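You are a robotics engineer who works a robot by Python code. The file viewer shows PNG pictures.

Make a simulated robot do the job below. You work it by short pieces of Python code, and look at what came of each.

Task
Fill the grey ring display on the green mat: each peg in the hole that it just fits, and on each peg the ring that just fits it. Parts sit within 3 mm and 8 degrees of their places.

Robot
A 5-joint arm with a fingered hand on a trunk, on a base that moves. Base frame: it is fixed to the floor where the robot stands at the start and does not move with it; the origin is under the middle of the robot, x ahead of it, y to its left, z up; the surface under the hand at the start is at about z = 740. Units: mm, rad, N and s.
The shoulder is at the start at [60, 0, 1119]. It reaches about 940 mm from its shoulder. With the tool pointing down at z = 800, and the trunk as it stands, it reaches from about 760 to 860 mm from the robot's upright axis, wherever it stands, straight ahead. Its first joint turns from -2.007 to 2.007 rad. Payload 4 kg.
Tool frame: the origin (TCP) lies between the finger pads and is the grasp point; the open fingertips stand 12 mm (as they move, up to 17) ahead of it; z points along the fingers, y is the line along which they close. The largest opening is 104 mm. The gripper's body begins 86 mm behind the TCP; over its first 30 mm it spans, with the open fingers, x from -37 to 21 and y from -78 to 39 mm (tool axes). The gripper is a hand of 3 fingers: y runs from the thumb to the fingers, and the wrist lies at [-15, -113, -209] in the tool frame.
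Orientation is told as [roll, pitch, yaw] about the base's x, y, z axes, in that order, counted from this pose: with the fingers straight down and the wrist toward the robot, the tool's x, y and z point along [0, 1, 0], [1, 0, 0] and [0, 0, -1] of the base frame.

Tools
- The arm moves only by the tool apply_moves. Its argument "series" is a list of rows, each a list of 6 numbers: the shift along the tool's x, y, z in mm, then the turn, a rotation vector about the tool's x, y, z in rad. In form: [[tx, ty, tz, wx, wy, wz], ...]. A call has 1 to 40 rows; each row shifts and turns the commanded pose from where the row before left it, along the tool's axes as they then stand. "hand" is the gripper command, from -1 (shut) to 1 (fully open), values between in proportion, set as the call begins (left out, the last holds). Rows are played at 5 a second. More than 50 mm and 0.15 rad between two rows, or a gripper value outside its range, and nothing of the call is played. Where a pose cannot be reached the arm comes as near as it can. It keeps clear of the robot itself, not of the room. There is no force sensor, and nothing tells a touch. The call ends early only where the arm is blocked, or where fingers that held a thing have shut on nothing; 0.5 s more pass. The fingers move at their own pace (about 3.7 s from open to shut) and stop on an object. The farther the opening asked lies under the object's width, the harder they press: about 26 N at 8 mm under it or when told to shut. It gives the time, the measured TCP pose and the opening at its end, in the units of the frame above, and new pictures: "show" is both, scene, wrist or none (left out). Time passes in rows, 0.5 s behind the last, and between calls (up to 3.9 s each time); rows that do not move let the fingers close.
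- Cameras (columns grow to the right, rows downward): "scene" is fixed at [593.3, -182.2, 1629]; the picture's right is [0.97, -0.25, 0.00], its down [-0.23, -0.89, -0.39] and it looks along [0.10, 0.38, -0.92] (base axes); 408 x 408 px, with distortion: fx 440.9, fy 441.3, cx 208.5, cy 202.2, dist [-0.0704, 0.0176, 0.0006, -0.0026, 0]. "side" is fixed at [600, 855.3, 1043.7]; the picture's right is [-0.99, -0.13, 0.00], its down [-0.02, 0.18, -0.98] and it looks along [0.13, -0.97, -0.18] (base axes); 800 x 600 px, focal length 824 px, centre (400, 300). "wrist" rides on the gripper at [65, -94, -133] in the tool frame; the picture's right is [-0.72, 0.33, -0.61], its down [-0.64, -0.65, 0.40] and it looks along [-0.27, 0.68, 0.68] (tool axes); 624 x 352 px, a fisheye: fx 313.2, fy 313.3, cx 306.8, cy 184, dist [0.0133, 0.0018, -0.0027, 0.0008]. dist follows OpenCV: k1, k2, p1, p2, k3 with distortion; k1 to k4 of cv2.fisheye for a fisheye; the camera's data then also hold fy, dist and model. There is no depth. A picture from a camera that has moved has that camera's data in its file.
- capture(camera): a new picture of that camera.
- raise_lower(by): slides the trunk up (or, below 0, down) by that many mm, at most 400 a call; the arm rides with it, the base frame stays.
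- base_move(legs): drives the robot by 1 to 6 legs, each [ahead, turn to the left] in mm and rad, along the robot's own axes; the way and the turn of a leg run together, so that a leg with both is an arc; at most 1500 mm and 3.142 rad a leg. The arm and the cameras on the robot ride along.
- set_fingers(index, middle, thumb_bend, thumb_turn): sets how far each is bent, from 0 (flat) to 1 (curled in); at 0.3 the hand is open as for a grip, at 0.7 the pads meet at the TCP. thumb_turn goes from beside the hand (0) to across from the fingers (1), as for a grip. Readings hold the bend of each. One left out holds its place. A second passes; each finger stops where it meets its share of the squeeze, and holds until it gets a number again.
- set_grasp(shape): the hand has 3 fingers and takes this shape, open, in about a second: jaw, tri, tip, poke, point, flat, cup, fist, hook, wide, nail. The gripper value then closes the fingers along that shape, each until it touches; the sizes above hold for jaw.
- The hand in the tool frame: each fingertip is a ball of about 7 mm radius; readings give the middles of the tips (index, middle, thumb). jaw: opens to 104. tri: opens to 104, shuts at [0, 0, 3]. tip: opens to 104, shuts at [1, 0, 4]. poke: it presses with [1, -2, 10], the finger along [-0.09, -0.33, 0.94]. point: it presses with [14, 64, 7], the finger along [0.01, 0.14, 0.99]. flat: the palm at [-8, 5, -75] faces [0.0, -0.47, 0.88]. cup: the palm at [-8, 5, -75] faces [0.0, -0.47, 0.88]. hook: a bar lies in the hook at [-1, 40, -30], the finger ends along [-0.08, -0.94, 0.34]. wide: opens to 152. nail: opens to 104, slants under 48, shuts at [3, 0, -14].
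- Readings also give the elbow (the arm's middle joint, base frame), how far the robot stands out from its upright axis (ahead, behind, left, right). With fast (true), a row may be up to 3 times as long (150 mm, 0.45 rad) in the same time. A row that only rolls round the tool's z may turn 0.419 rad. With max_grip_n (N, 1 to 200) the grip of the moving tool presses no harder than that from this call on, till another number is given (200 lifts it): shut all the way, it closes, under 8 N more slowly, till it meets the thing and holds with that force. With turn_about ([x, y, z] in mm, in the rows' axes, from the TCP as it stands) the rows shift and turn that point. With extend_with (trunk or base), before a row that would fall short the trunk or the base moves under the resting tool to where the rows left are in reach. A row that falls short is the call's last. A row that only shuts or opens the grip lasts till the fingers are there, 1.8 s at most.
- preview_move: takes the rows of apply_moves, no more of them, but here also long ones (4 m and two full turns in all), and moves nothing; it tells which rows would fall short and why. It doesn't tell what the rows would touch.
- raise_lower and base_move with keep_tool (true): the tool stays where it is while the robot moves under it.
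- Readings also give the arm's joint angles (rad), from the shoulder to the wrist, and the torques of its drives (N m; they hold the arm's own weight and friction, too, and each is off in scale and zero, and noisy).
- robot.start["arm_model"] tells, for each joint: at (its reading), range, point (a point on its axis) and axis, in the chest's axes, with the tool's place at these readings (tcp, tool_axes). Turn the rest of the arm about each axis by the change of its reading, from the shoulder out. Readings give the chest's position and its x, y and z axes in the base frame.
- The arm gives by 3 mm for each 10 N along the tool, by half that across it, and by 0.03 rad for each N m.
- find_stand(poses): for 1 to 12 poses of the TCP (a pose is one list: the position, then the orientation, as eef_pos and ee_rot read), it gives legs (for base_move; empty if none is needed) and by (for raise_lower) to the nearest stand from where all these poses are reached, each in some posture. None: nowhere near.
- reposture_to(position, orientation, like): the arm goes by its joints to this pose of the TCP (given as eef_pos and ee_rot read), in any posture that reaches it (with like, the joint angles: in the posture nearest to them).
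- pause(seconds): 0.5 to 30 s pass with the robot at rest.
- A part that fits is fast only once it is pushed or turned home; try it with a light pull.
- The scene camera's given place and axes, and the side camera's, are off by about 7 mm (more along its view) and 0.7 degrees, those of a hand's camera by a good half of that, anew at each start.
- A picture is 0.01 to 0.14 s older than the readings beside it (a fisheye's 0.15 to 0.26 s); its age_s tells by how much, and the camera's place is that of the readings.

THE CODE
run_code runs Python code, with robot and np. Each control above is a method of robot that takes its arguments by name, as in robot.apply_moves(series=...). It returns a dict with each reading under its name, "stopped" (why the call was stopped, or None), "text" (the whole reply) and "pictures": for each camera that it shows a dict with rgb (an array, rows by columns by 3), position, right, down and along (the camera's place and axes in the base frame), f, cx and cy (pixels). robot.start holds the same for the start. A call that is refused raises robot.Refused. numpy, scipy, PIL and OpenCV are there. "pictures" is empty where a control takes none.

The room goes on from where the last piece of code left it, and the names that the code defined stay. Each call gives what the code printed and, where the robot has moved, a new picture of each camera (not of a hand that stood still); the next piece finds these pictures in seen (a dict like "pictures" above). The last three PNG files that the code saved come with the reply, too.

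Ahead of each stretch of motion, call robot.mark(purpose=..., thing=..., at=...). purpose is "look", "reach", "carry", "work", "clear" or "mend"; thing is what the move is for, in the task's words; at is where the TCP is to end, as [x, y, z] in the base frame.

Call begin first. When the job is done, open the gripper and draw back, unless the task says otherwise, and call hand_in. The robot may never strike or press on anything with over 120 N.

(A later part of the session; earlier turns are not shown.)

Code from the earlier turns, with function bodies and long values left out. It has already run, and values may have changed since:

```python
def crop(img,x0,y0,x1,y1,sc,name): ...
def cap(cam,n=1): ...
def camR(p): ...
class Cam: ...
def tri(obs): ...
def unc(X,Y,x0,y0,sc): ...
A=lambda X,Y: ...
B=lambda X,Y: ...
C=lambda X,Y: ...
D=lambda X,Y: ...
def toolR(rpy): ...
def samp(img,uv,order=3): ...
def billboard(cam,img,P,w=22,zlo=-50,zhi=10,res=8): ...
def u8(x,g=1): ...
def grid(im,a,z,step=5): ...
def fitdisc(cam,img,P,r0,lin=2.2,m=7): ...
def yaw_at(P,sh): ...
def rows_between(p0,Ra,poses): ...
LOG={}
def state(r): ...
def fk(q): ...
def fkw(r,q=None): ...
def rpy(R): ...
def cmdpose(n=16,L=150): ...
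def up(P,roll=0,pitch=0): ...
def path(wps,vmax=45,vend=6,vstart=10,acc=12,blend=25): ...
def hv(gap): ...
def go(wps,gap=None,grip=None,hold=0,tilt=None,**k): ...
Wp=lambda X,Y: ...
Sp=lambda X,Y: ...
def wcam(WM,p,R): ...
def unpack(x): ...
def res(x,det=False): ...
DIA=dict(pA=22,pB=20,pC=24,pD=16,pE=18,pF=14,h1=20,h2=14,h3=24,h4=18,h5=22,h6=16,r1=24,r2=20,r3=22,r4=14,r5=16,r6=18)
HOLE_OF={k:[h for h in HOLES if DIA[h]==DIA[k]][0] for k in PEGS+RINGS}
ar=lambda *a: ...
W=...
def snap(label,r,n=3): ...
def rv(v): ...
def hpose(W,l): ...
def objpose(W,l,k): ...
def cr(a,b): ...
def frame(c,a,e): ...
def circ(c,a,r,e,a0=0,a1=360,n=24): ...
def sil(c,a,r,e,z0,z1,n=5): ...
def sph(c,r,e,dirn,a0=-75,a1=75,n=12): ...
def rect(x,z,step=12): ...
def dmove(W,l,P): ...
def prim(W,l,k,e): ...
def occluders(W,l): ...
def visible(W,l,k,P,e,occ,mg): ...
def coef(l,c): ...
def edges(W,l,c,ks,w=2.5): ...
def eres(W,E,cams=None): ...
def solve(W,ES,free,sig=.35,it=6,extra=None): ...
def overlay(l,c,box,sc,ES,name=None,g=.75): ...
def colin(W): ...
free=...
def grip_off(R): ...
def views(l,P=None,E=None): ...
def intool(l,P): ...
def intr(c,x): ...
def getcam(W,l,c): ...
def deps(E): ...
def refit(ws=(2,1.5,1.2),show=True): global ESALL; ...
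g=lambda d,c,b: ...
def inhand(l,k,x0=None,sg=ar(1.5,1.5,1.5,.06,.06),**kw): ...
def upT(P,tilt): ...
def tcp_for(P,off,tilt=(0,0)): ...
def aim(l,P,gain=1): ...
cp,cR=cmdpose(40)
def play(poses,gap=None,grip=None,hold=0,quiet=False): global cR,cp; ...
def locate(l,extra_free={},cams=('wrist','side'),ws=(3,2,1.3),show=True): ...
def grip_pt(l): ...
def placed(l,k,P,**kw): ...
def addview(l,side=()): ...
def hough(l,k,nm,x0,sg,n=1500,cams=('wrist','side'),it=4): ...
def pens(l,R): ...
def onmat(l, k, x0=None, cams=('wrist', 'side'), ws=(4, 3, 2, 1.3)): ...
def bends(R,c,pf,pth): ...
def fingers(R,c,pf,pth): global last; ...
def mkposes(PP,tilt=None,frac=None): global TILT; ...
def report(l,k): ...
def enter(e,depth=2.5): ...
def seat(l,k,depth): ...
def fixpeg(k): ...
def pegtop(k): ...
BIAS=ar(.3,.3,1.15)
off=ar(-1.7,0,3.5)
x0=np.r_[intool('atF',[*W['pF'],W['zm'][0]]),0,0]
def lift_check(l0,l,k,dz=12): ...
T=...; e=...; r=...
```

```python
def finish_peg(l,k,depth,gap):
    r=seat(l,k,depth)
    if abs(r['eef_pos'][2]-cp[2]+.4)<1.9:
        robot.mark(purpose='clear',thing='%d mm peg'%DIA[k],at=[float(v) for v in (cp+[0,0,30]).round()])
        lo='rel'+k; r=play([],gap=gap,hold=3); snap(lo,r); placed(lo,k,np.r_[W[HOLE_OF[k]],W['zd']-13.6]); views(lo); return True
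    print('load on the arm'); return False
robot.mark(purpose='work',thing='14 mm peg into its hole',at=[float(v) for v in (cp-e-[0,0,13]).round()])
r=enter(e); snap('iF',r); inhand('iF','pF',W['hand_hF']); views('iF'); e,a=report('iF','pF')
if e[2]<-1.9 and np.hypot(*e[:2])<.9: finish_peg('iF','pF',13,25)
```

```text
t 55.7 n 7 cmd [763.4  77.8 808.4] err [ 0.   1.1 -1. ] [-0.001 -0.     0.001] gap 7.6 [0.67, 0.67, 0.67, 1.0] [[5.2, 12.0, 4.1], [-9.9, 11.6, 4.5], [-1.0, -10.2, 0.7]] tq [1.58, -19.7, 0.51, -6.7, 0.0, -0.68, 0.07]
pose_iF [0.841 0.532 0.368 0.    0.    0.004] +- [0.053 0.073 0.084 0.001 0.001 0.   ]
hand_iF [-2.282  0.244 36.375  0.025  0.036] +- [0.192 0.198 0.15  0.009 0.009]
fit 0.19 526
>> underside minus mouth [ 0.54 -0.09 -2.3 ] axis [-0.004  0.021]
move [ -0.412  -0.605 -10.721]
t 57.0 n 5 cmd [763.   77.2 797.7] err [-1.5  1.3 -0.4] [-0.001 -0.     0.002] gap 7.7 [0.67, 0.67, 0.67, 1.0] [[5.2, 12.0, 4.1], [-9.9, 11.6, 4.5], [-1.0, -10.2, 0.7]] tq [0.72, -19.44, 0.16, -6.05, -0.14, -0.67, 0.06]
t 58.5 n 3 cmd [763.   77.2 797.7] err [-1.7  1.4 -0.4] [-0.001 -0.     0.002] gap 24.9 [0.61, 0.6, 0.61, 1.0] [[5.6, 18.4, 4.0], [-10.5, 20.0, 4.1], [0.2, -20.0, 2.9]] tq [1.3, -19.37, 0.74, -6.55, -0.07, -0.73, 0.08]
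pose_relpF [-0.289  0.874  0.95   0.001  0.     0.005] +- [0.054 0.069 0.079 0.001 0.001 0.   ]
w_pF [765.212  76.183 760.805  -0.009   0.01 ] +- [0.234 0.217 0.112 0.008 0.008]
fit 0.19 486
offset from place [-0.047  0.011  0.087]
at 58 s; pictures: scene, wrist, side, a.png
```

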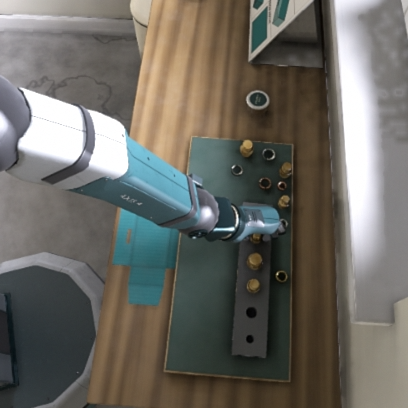

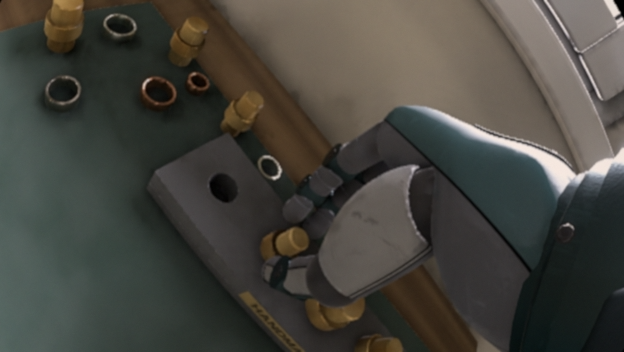

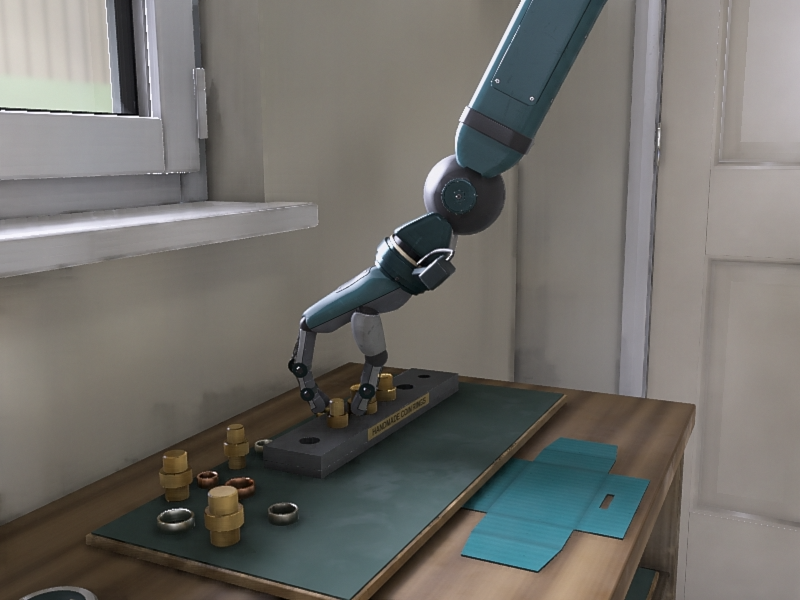

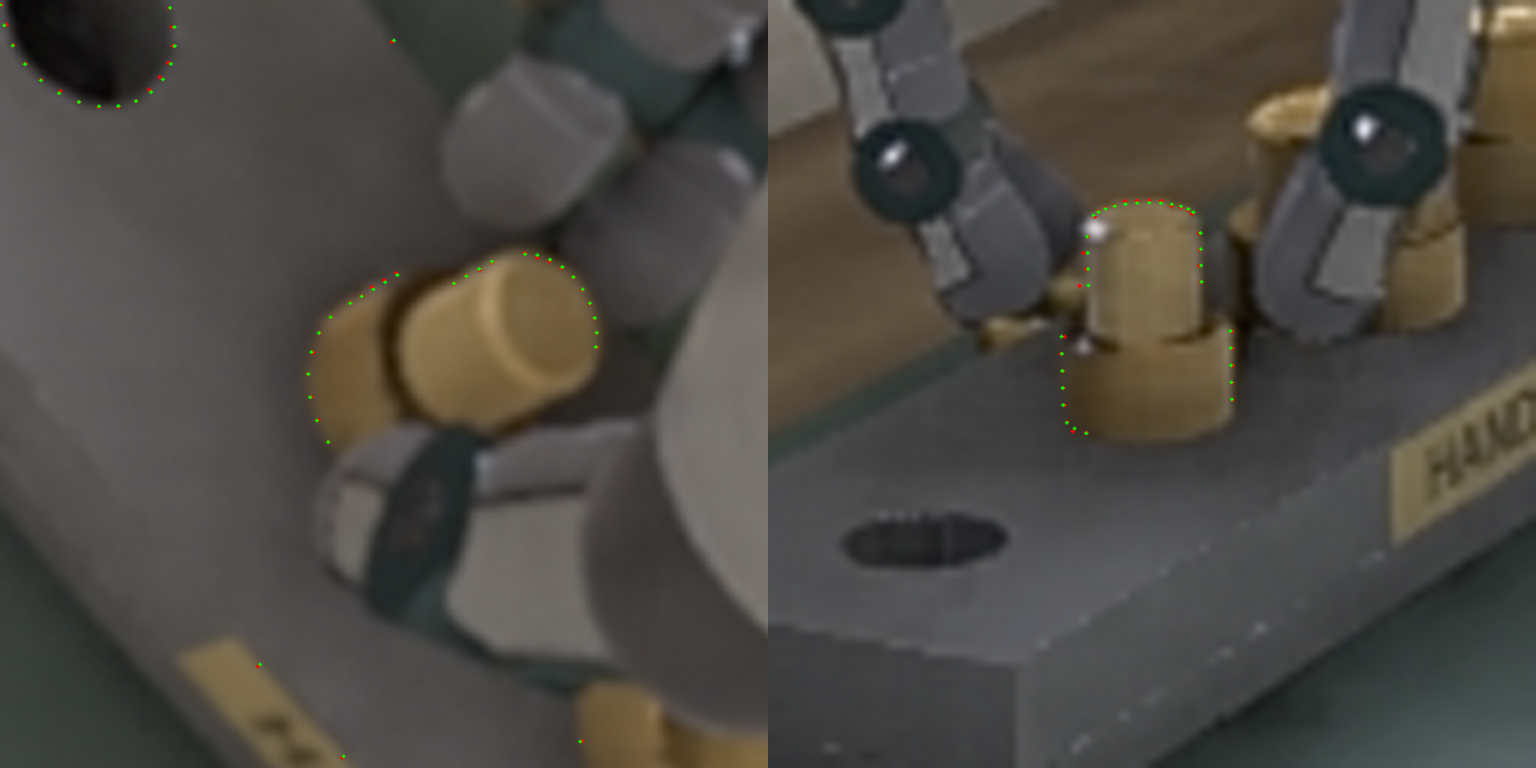

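```python
addview('hF',['pF']); addview('relpF',['pF']); fixpeg('pF')
refit(ws=(1.3,),show=False)
def take_peg(k,gap,zup=828,off=ar(-1.5,.3,3.5),bias=ar(.3,.2,.9)):
    T=tcp_for([*W[k],W['zm'][0]+33.3],off)-bias; R_=DIA[k]/2
    robot.mark(purpose='reach',thing='%d mm peg'%DIA[k],at=[float(v) for v in T.round()])
    r=go([[cp[0],cp[1],zup],[T[0],T[1],zup],T],vmax=30,vstart=6,vend=4,acc=5,blend=12,hold=3,tilt=[0,0],gap=gap)
    l='at'+k; snap(l,r); locate(l); c=intool(l,[*W[k],W['zm'][0]+33.3]); print(c,off); views(l)
    if abs(c[0]-off[0])<.9 and abs(c[1]-off[1])<1.5 and abs(c[2]-off[2])<1.1: close_peg(l,k)
def close_peg(l,k):
    R_=DIA[k]/2; x0=np.r_[intool(l,[*W[k],W['zm'][0]]),0,0]
    r=fingers(R_,x0[:2]+[.1,.8],2.2+max(0,R_-9)*.1,3.0); l='g'+k
    snap(l,r); inhand(l,k,x0); views(l); pens(l,R_); print(x0)
take_peg('pD',26)
```

```text
0.1767456544640923 6591
t 61.1 n 13 cmd [847.6 141.5 788.6] err [-0.6  1.5 -0.8] [ 0.     0.001 -0.001] gap 26.4 [0.6, 0.6, 0.6, 1.0] [[6.2, 19.3, 3.6], [-10.5, 20.0, 4.1], [0.2, -20.0, 2.9]] tq [1.32, -22.48, 0.31, -7.77, -0.08, -0.75, 0.13]
pose_atpD [1.1   0.677 1.041 0.001 0.001 0.002] +- [0.075 0.048 0.101 0.001 0.001 0.001]
fit 0.2 328
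[-1.963 -0.508  3.639] [-1.5  0.3  3.5]
t 62.4 want y [ 10.1   9.1 -12.7] got [[5.8, 10.7, 4.5], [-11.0, 8.9, 3.3], [0.6, -13.9, 3.8]] [0.67, 0.7, 0.68, 1.0] 10.9 None tq [1.35, -21.44, 0.16, -7.54, -0.1, -0.56, 0.1]
pose_gpD [0.962 0.698 1.259 0.    0.001 0.001] +- [0.076 0.051 0.108 0.001 0.001 0.001]
hand_gpD [-1.105 -0.686 36.68   0.007 -0.013] +- [0.114 0.118 0.152 0.005 0.006]
fit 0.21 398
height 32.1 pen 1.2 angle 61
height 33.2 pen 0.5 angle 135
height 33.1 pen 3.3 angle -83
[-2.003 -0.463 36.939  0.     0.   ]
at 62 s; pictures: scene, wrist, side, a.png
```

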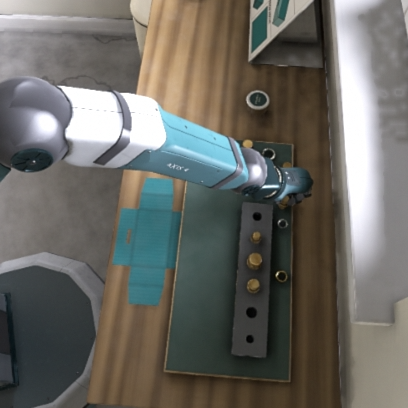

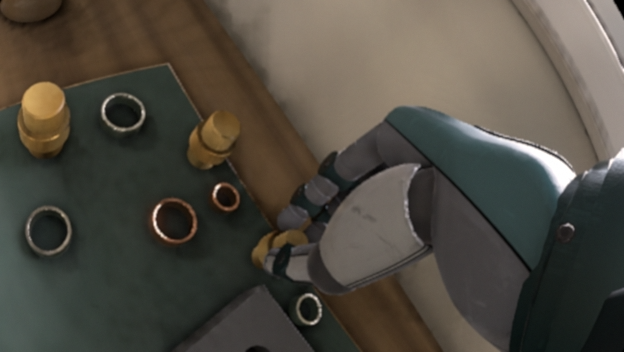

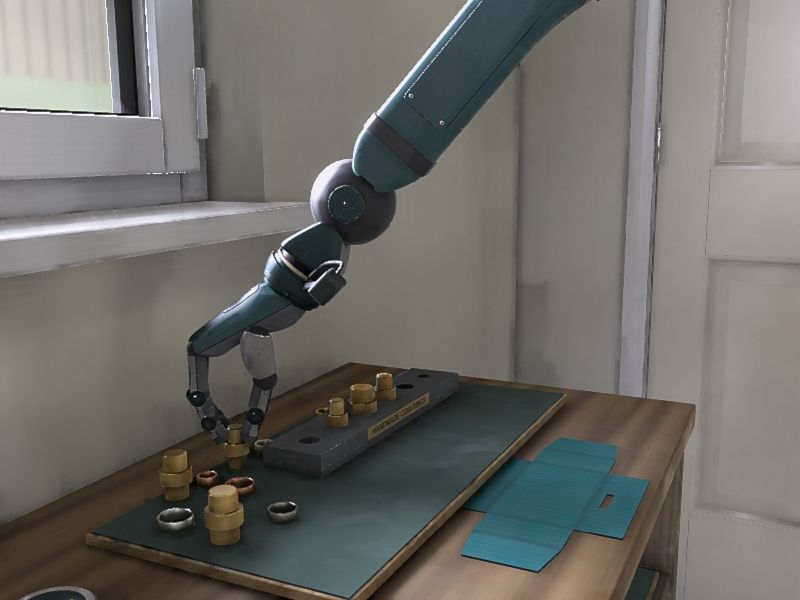

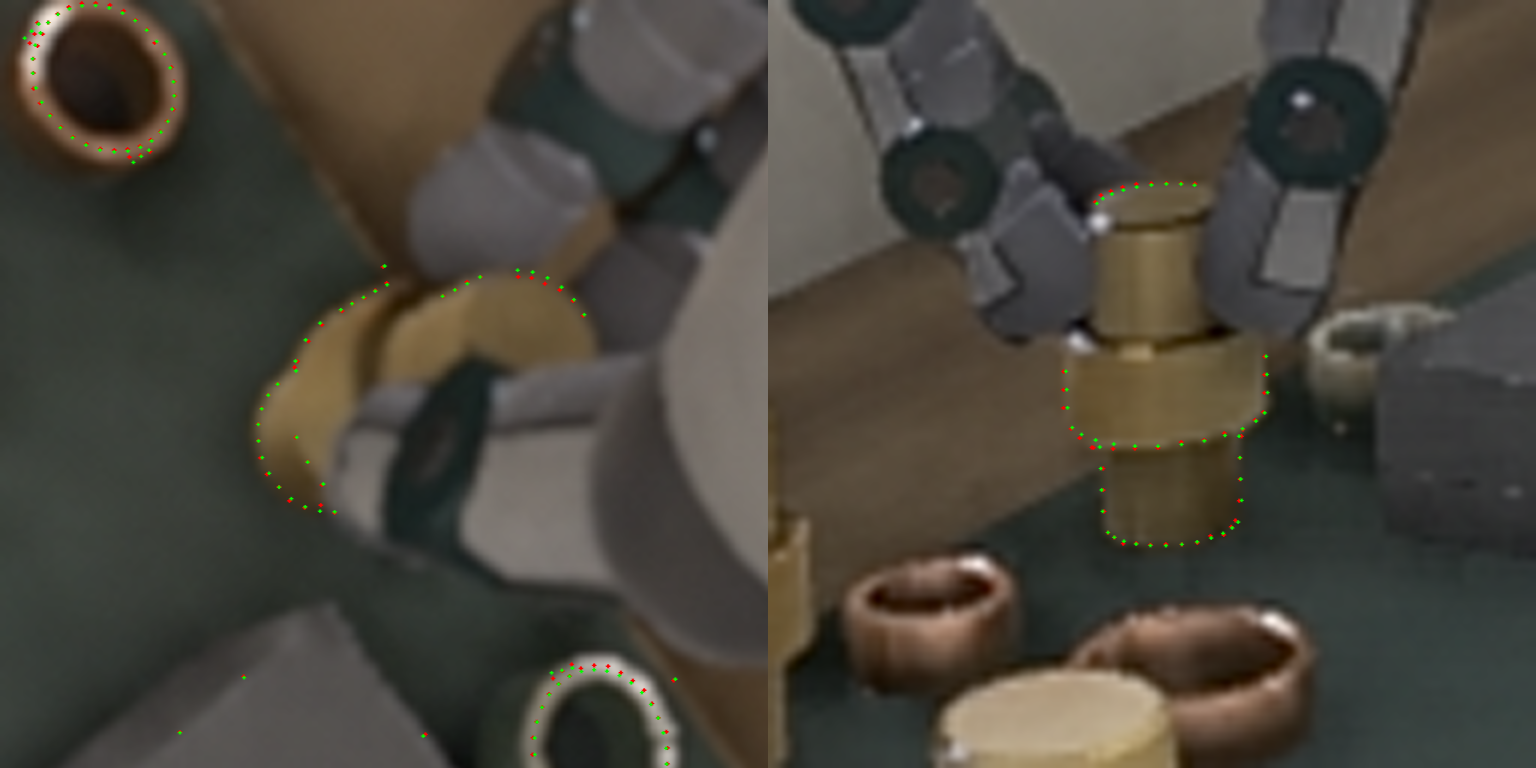

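```python
def carry_peg(k,bias,zup=848):
    global e,a
    h=HOLE_OF[k]; robot.mark(purpose='carry',thing='%d mm peg'%DIA[k],at=[round(float(W[h][0])),round(float(W[h][1]))+2,813])
    if lift_check('g'+k,'l'+k,k):
        T,tilt=aim('l'+k,[*W[h],W['zd'][0]+3],gain=.8); T=T+W['pose_l'+k][:3]-bias
        r=go([[cp[0],cp[1],zup],[T[0],T[1],zup],T],tilt=tilt,hold=3,vstart=6,vmax=30,acc=4,vend=3,blend=18)
        if not r['stopped']:
            snap('h'+k,r); inhand('h'+k,k,W['hand_l'+k]); views('h'+k); e,a=report('h'+k,k)
    else: views('l'+k)
addview('atpD')
carry_peg('pD',ar(.2,.7,1.2))
```

```text
t 63.7 n 6 cmd [847.6 141.5 800.6] err [ 0.8  1.1 -1. ] [-0.001  0.001 -0.001] gap 10.3 [0.66, 0.69, 0.68, 1.0] [[6.3, 12.1, 3.5], [-12.6, 9.0, 3.1], [1.3, -13.3, 2.7]] tq [0.97, -21.75, 0.37, -7.74, -0.13, -0.64, 0.12]
pose_lpD [0.674 0.666 1.515 0.    0.001 0.   ] +- [0.085 0.066 0.112 0.001 0.001 0.001]
hand_lpD [-1.826  0.727 37.297  0.016  0.003] +- [0.116 0.114 0.151 0.005 0.005]
fit 0.2 397
change [-0.722  1.413  0.617  0.009  0.016] 80 0.17749740217867105
t 68.0 n 21 cmd [ 696.2 -110.8  813.5] err [0.3 0.9 0.1] [-0.005 -0.002  0.003] gap 10.3 [0.66, 0.69, 0.68, 1.0] [[6.3, 12.1, 3.5], [-12.6, 9.0, 3.1], [1.3, -13.3, 2.7]] tq [1.27, -18.89, 0.1, -6.23, -0.1, -0.73, 0.07]
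pose_hpD [-0.23   0.541  1.394  0.    -0.001  0.005] +- [0.089 0.062 0.14  0.001 0.001 0.001]
hand_hpD [-1.978  1.028 37.818  0.015  0.007] +- [0.118 0.142 0.193 0.006 0.006]
fit 0.19 363
>> underside minus mouth [-0.16 -0.41  2.27] axis [ 0.004 -0.   ]
at 68 s; pictures: scene, wrist, side, a.png
```

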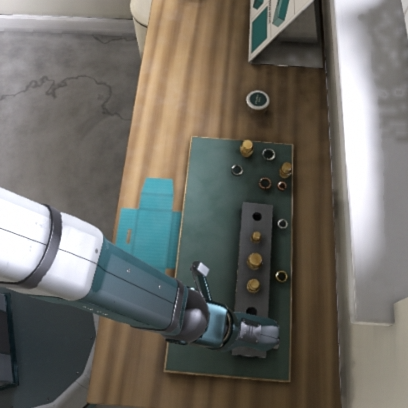

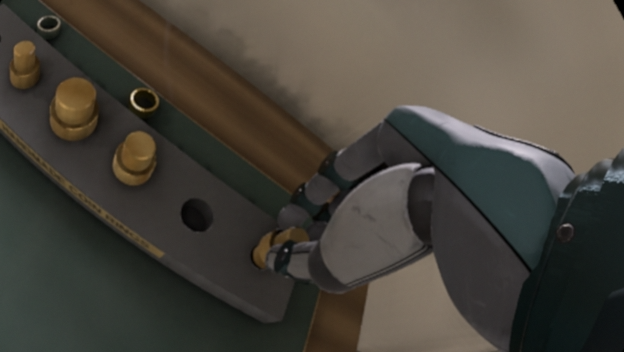

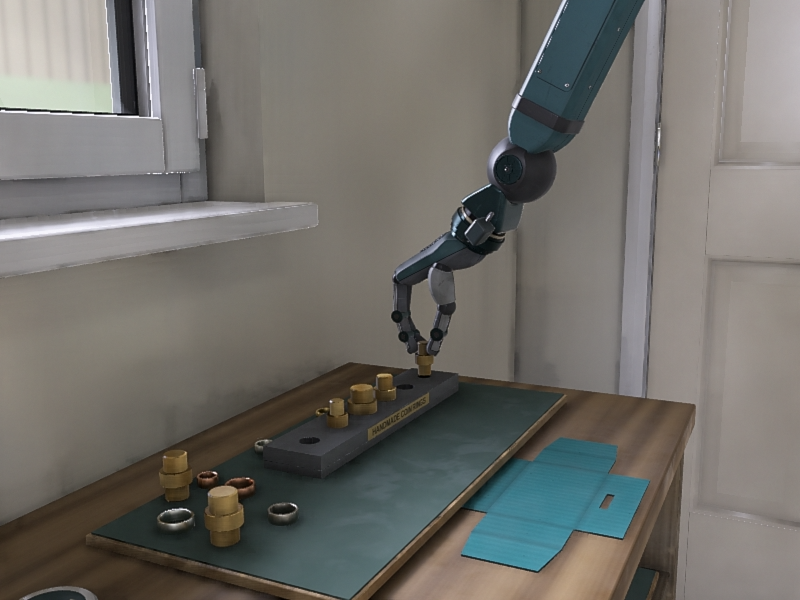

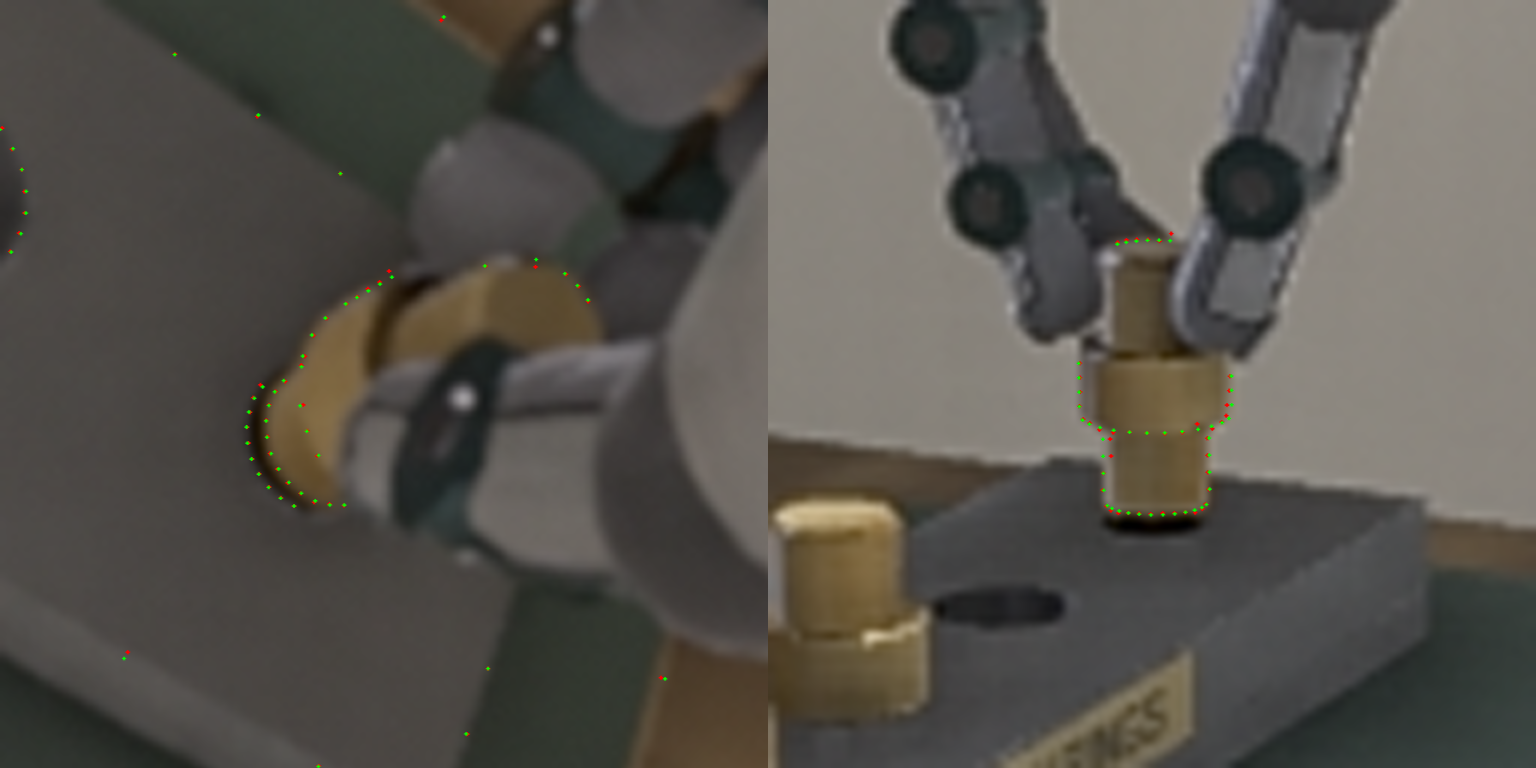

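```python
def insert_peg(k,gap):
    global e,a
    robot.mark(purpose='work',thing='%d mm peg into its hole'%DIA[k],at=[float(v) for v in (cp-e-[0,0,13]).round()])
    r=enter(e); snap('i'+k,r); inhand('i'+k,k,W['hand_h'+k]); views('i'+k); e,a=report('i'+k,k)
    if e[2]<-1.9 and np.hypot(*e[:2])<.9: finish_peg('i'+k,k,13,gap)
insert_peg('pD',30)
```

```text
t 69.5 n 7 cmd [ 696.3 -110.4  808.7] err [-0.3 -0.8 -1. ] [-0.005 -0.002  0.003] gap 10.3 [0.66, 0.69, 0.68, 1.0] [[6.3, 12.1, 3.5], [-12.6, 9.0, 3.1], [1.3, -13.3, 2.7]] tq [0.5, -19.35, 0.13, -6.34, -0.04, -0.62, 0.11]
pose_ipD [-0.098  0.055  1.323 -0.001 -0.002  0.005] +- [0.095 0.059 0.152 0.001 0.001 0.001]
hand_ipD [-1.957  1.022 37.522  0.019 -0.002] +- [0.229 0.274 0.242 0.01  0.011]
fit 0.19 334
>> underside minus mouth [ 0.17 -0.49 -2.27] axis [-0.004  0.008]
move [ -0.047   0.228 -10.732]
t 70.8 n 5 cmd [ 696.3 -110.2  798. ] err [ 0.4  0.6 -0.3] [-0.005 -0.001  0.002] gap 10.3 [0.66, 0.69, 0.68, 1.0] [[6.3, 12.1, 3.5], [-12.6, 9.0, 3.1], [1.3, -13.3, 2.7]] tq [0.44, -18.78, 0.83, -6.21, 0.0, -0.82, 0.11]
t 72.4 n 3 cmd [ 696.3 -110.2  798. ] err [ 0.3  0.6 -0.2] [-0.005 -0.002  0.002] gap 29.9 [0.58, 0.59, 0.58, 1.0] [[6.1, 21.9, 4.0], [-11.6, 22.0, 4.8], [-0.1, -23.2, 3.0]] tq [1.03, -18.63, 0.6, -6.25, -0.06, -0.64, 0.09]
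pose_relpD [ 0.338  0.056  1.595 -0.001 -0.002  0.004] +- [0.097 0.051 0.167 0.001 0.001 0.001]
w_pD [ 696.769 -111.798  760.607    0.009    0.004] +- [0.249 0.269 0.155 0.009 0.01 ]
fit 0.2 315
offset from place [ 0.242 -0.132 -0.139]
at 72 s; pictures: scene, wrist, side, a.png
```

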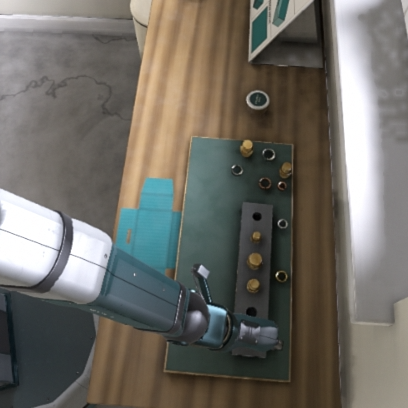

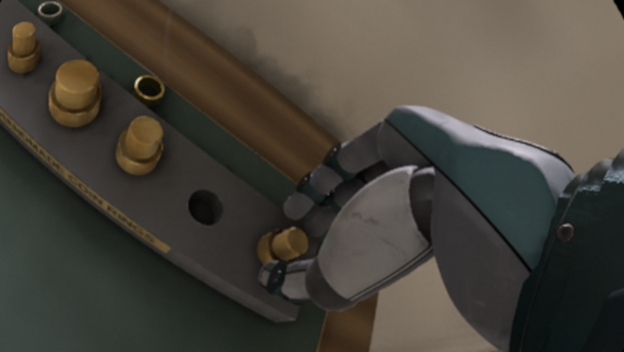

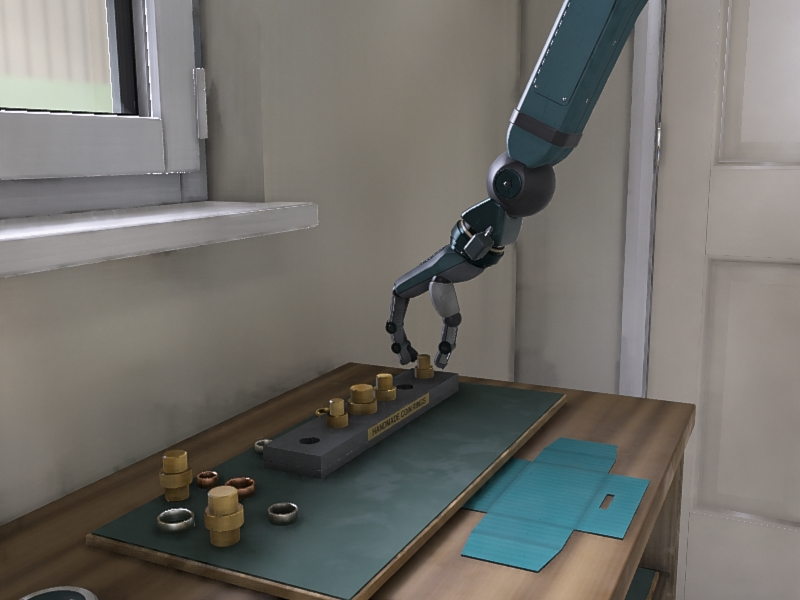

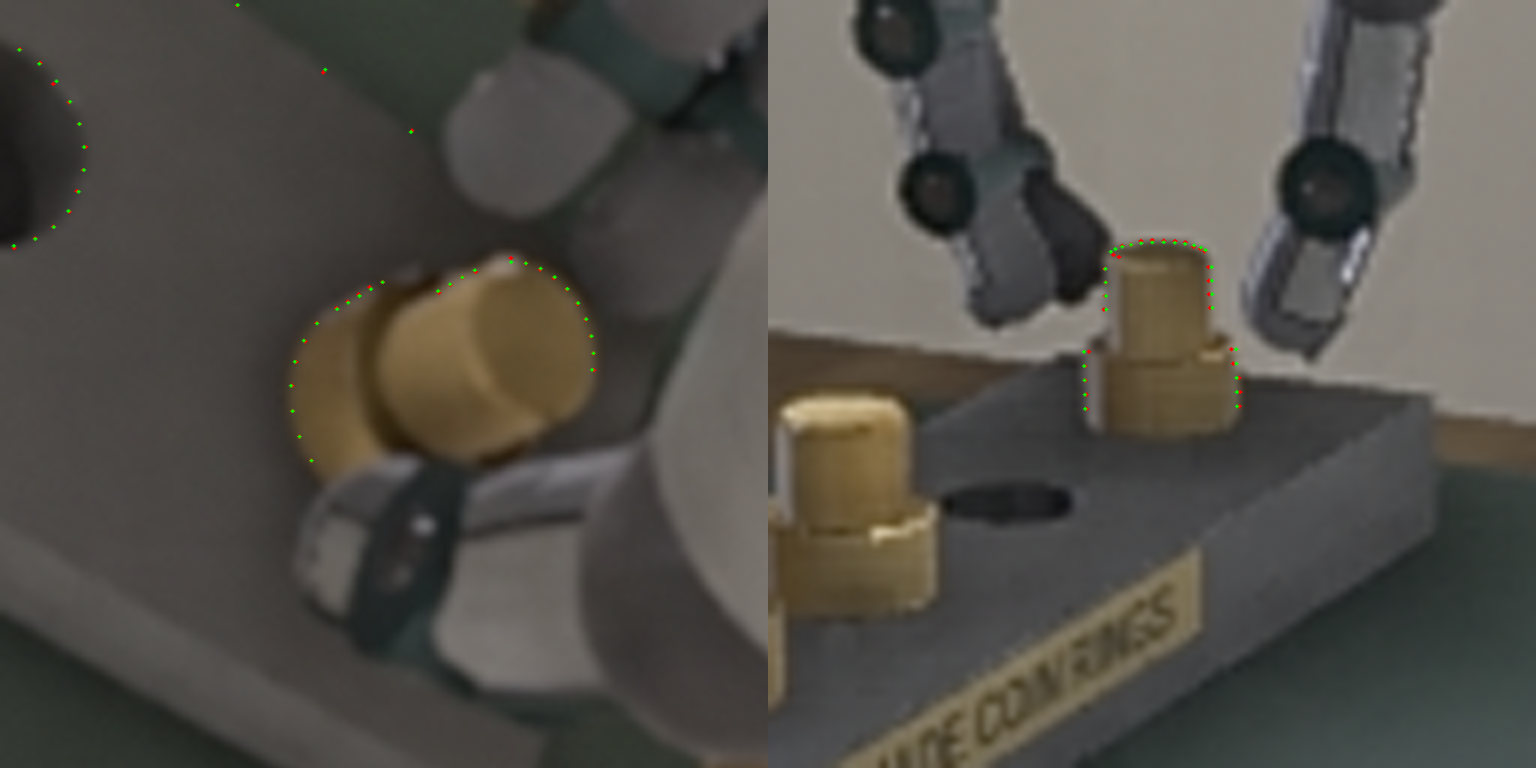

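```python
addview('hpD',['pD']); addview('relpD',['pD']); fixpeg('pD')
refit(ws=(1.3,),show=False)
def close_peg(l,k):
    R_=DIA[k]/2; x0=np.r_[intool(l,[*W[k],W['zm'][0]]),0,0]
    r=fingers(R_,x0[:2]+[.1,.7],2.2+max(0,R_-9)*.15,3.0+max(0,R_-9)*.15); l='g'+k
    snap(l,r); inhand(l,k,x0); views(l); pens(l,R_); print(x0)
take_peg('pA',32,off=ar(-1.4,.3,3.5),bias=ar(.8,.2,.9))
```

```text
0.17725957630331252 7595
t 77.1 n 23 cmd [807.6 288.  788.6] err [-0.5 -0.  -0. ] [ 0.     0.006 -0.002] gap 32.3 [0.58, 0.58, 0.58, 1.0] [[6.1, 23.4, 4.1], [-10.2, 23.0, 4.7], [-0.1, -23.2, 3.0]] tq [1.42, -22.53, 0.03, -7.35, -0.03, -0.74, 0.04]
pose_atpA [ 0.434  0.272  0.708 -0.001 -0.001  0.002] +- [0.18  0.071 0.243 0.002 0.002 0.001]
fit 0.2 119
[-1.555  0.634  3.31 ] [-1.4  0.3  3.5]
t 78.3 want y [ 14.6  13.2 -14.5] got [[6.7, 14.7, 4.1], [-11.6, 15.4, 4.3], [1.3, -16.4, 4.4]] [0.64, 0.64, 0.65, 1.0] 15.6 None tq [1.19, -21.53, -0.21, -6.64, -0.06, -0.55, 0.05]
pose_gpA [ 0.423  0.416  1.026  0.002  0.002 -0.001] +- [0.259 0.233 0.381 0.002 0.002 0.001]
hand_gpA [-1.292 -0.446 35.83  -0.028  0.003] +- [0.152 0.197 0.329 0.005 0.005]
fit 0.19 170
height 31.5 pen 0.3 angle 59
height 31.9 pen -0.6 angle 121
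height 31.3 pen 2.8 angle -78
[-1.524  0.617 36.61   0.     0.   ]
at 78 s; pictures: scene, wrist, side, a.png
```

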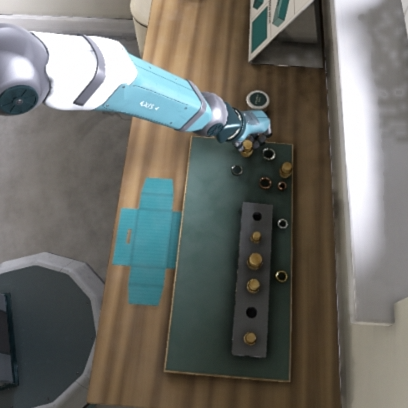

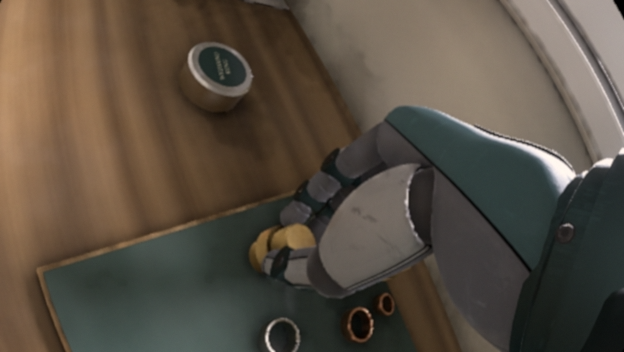

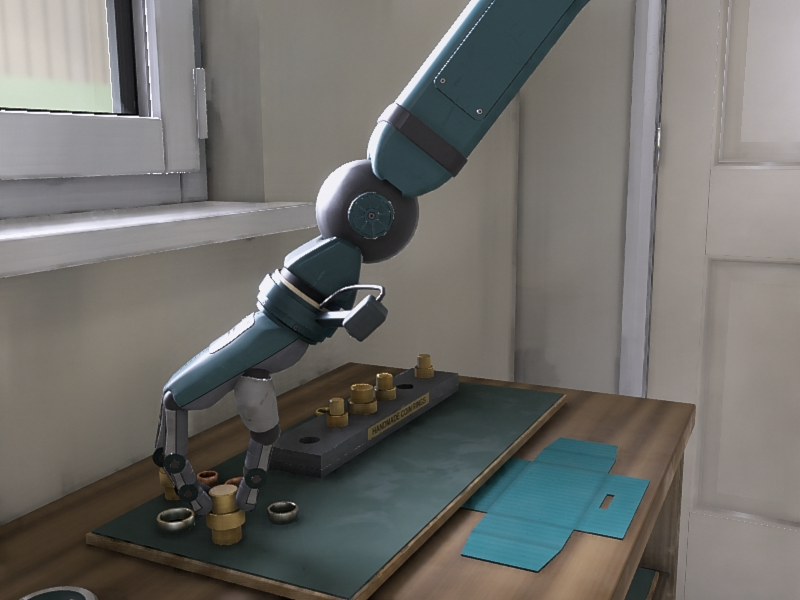

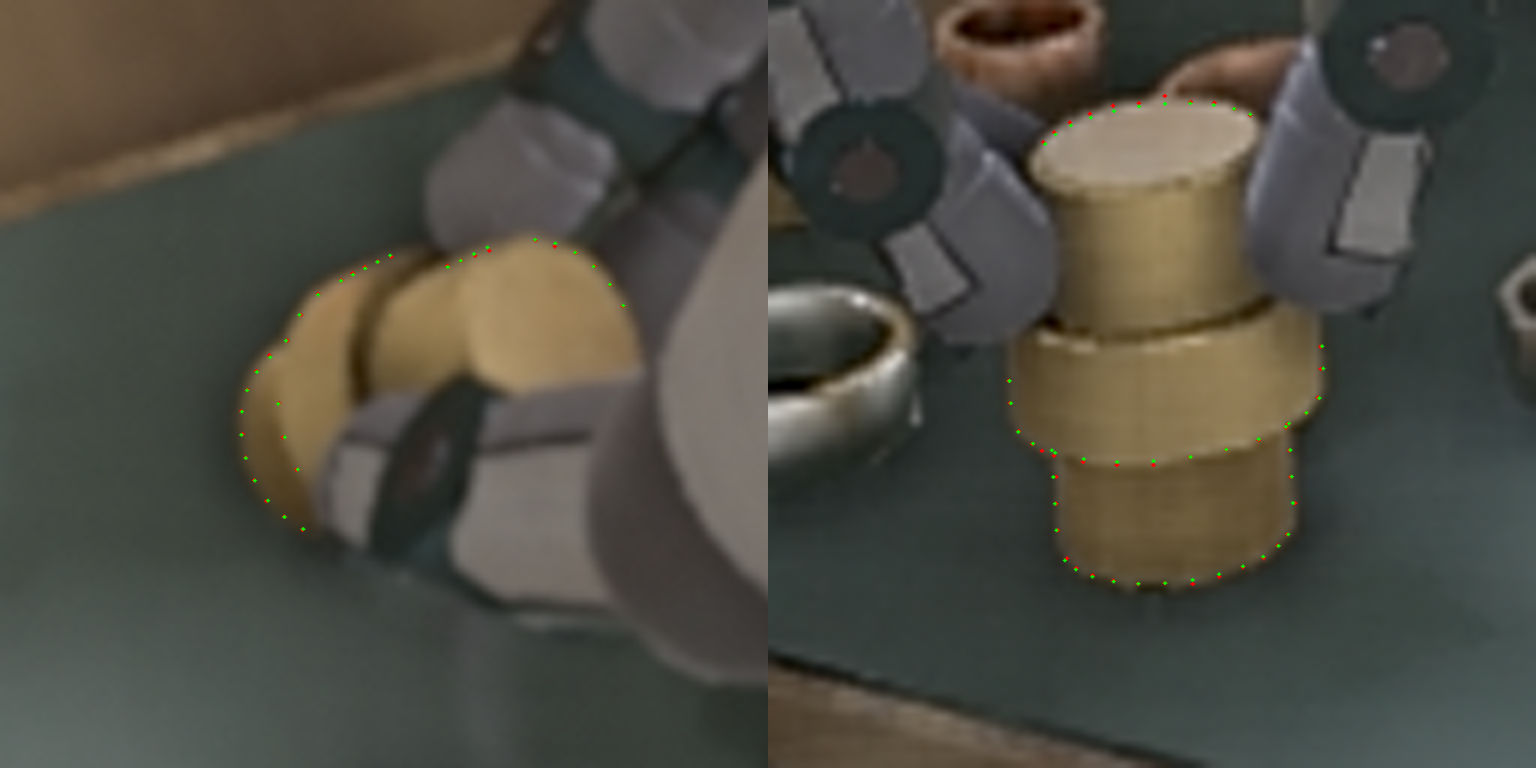

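```python
carry_peg('pA',ar(.1,.6,1.2))
```

```text
t 79.6 n 6 cmd [807.6 288.  800.6] err [-0.6  1.7 -0.2] [ 0.     0.006 -0.002] gap 15.6 [0.64, 0.66, 0.65, 1.0] [[6.7, 14.7, 4.1], [-11.3, 13.0, 2.8], [2.4, -14.7, 2.8]] tq [1.26, -21.21, -0.2, -7.88, -0.09, -0.67, 0.0]
pose_lpA [ 0.034  0.124  1.461  0.001  0.002 -0.001] +- [0.244 0.229 0.359 0.002 0.002 0.001]
hand_lpA [-0.998 -0.791 36.208 -0.011  0.037] +- [0.148 0.186 0.326 0.005 0.006]
fit 0.19 179
change [ 0.294 -0.346  0.378  0.017  0.033] 83 0.19460225882756976
t 84.3 n 23 cmd [713.8 -64.  812.4] err [ 0.5 -0.2  0.6] [-0.001 -0.003 -0.001] gap 15.6 [0.64, 0.66, 0.65, 1.0] [[6.7, 14.7, 4.1], [-11.3, 13.0, 2.8], [2.4, -14.7, 2.8]] tq [0.98, -18.66, 0.3, -5.78, -0.07, -0.71, 0.12]
pose_hpA [ 0.514  0.049  1.473  0.003 -0.002  0.001] +- [0.063 0.05  0.09  0.001 0.001 0.   ]
hand_hpA [-1.046 -0.951 36.025 -0.007  0.029] +- [0.112 0.122 0.15  0.005 0.006]
fit 0.19 405
>> underside minus mouth [ 0.33 -0.42  3.05] axis [-0.003 -0.002]
at 84 s; pictures: scene, wrist, side, a.png
```

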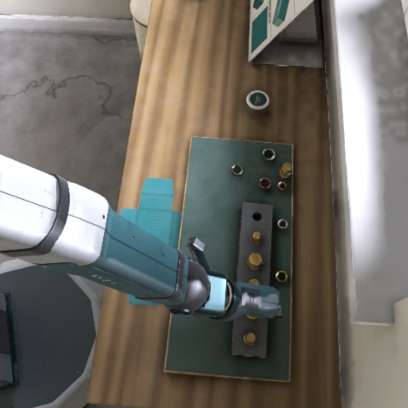

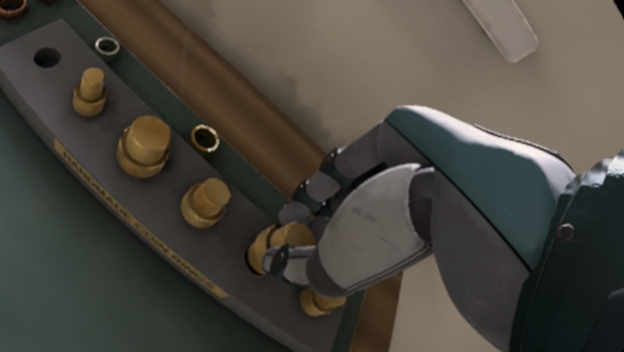

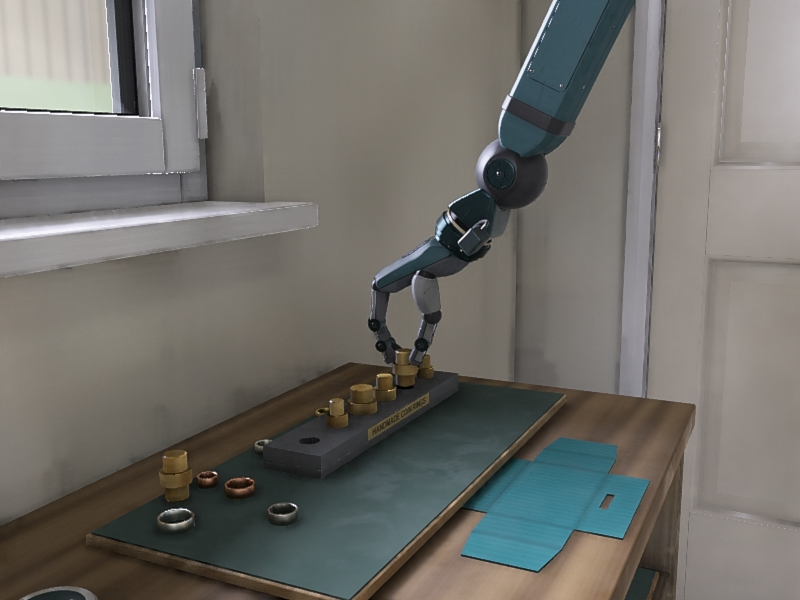

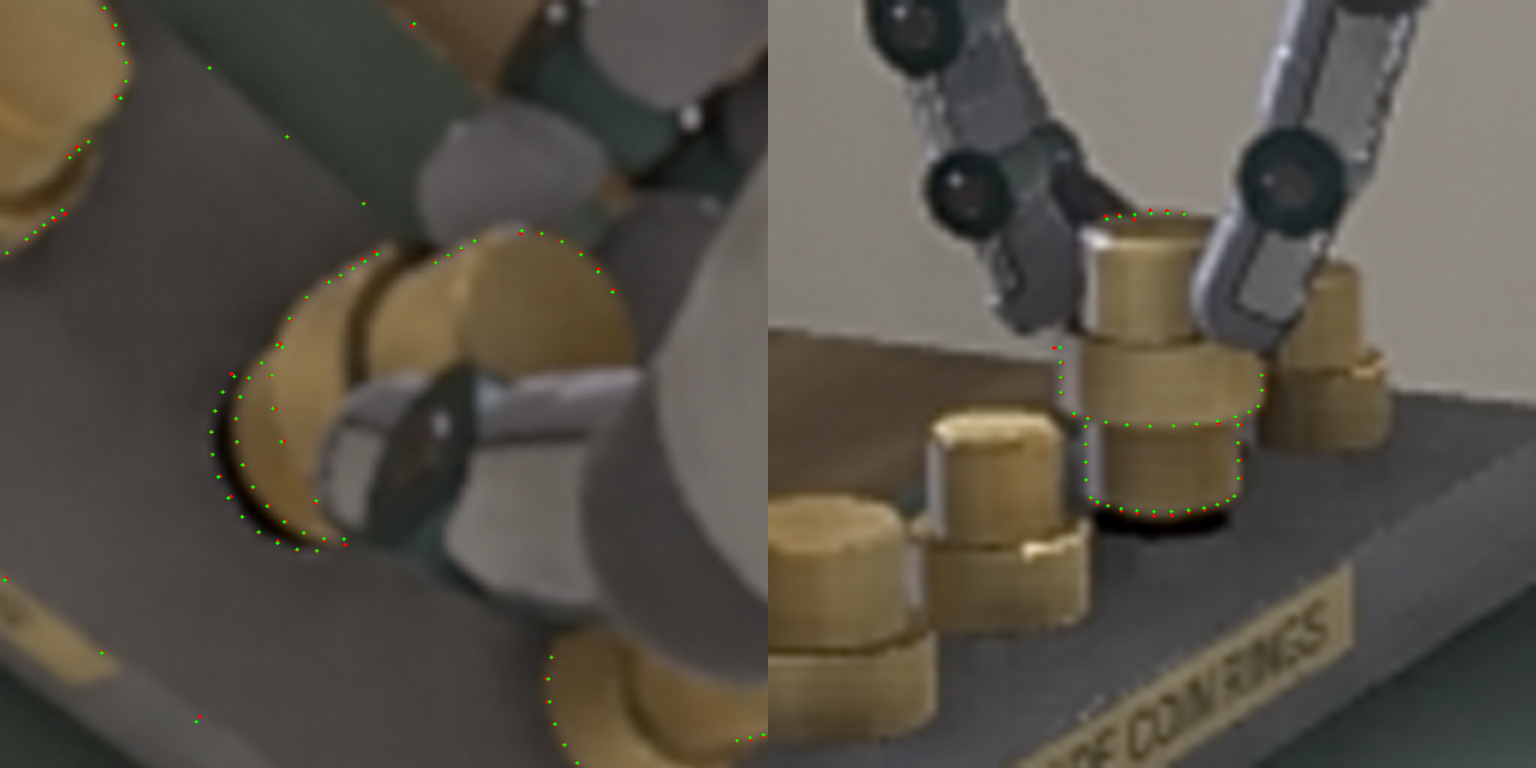

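```python
e[1]-=.2
insert_peg('pA',32)
```

```text
t 86.0 n 8 cmd [713.5 -63.4 806.8] err [ 0.4 -0.5  0.8] [ 0.001  0.001 -0.001] gap 15.6 [0.64, 0.67, 0.65, 1.0] [[6.7, 14.7, 4.1], [-11.3, 13.0, 2.8], [2.4, -14.7, 2.8]] tq [1.12, -19.08, 0.29, -6.23, -0.01, -0.72, 0.11]
pose_ipA [ 0.878 -0.147  1.183  0.003 -0.001  0.001] +- [0.06  0.045 0.093 0.001 0.001 0.   ]
hand_ipA [-1.217 -0.898 35.318  0.007  0.016] +- [0.207 0.236 0.176 0.009 0.01 ]
fit 0.19 359
>> underside minus mouth [ 0.31 -0.17 -2.08] axis [-0.009  0.016]
move [ -0.009  -0.351 -10.919]
t 87.4 n 5 cmd [713.5 -63.8 795.9] err [0.2 1.4 0.9] [-0.001 -0.003  0.001] gap 15.6 [0.64, 0.67, 0.65, 1.0] [[6.7, 14.7, 4.1], [-11.3, 13.0, 2.8], [2.4, -14.7, 2.8]] tq [1.65, -18.22, 0.02, -6.33, -0.02, -0.82, 0.13]
t 88.5 n 3 cmd [713.5 -63.8 795.9] err [0.3 1.3 0.9] [-0.001 -0.003  0.001] gap 31.0 [0.57, 0.58, 0.58, 1.0] [[6.1, 23.0, 3.2], [-10.7, 23.1, 4.1], [1.2, -24.2, 2.8]] tq [1.18, -18.7, 0.0, -6.04, -0.05, -0.67, 0.05]
pose_relpA [ 0.54   0.273  1.758  0.002 -0.002  0.   ] +- [0.092 0.047 0.133 0.001 0.001 0.001]
w_pA [714.055 -65.435 760.724  -0.001   0.015] +- [0.307 0.305 0.136 0.01  0.011]
fit 0.11 325
offset from place [ 0.311 -0.665 -0.027]
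at 88 s; pictures: scene, wrist, side, a.png
```

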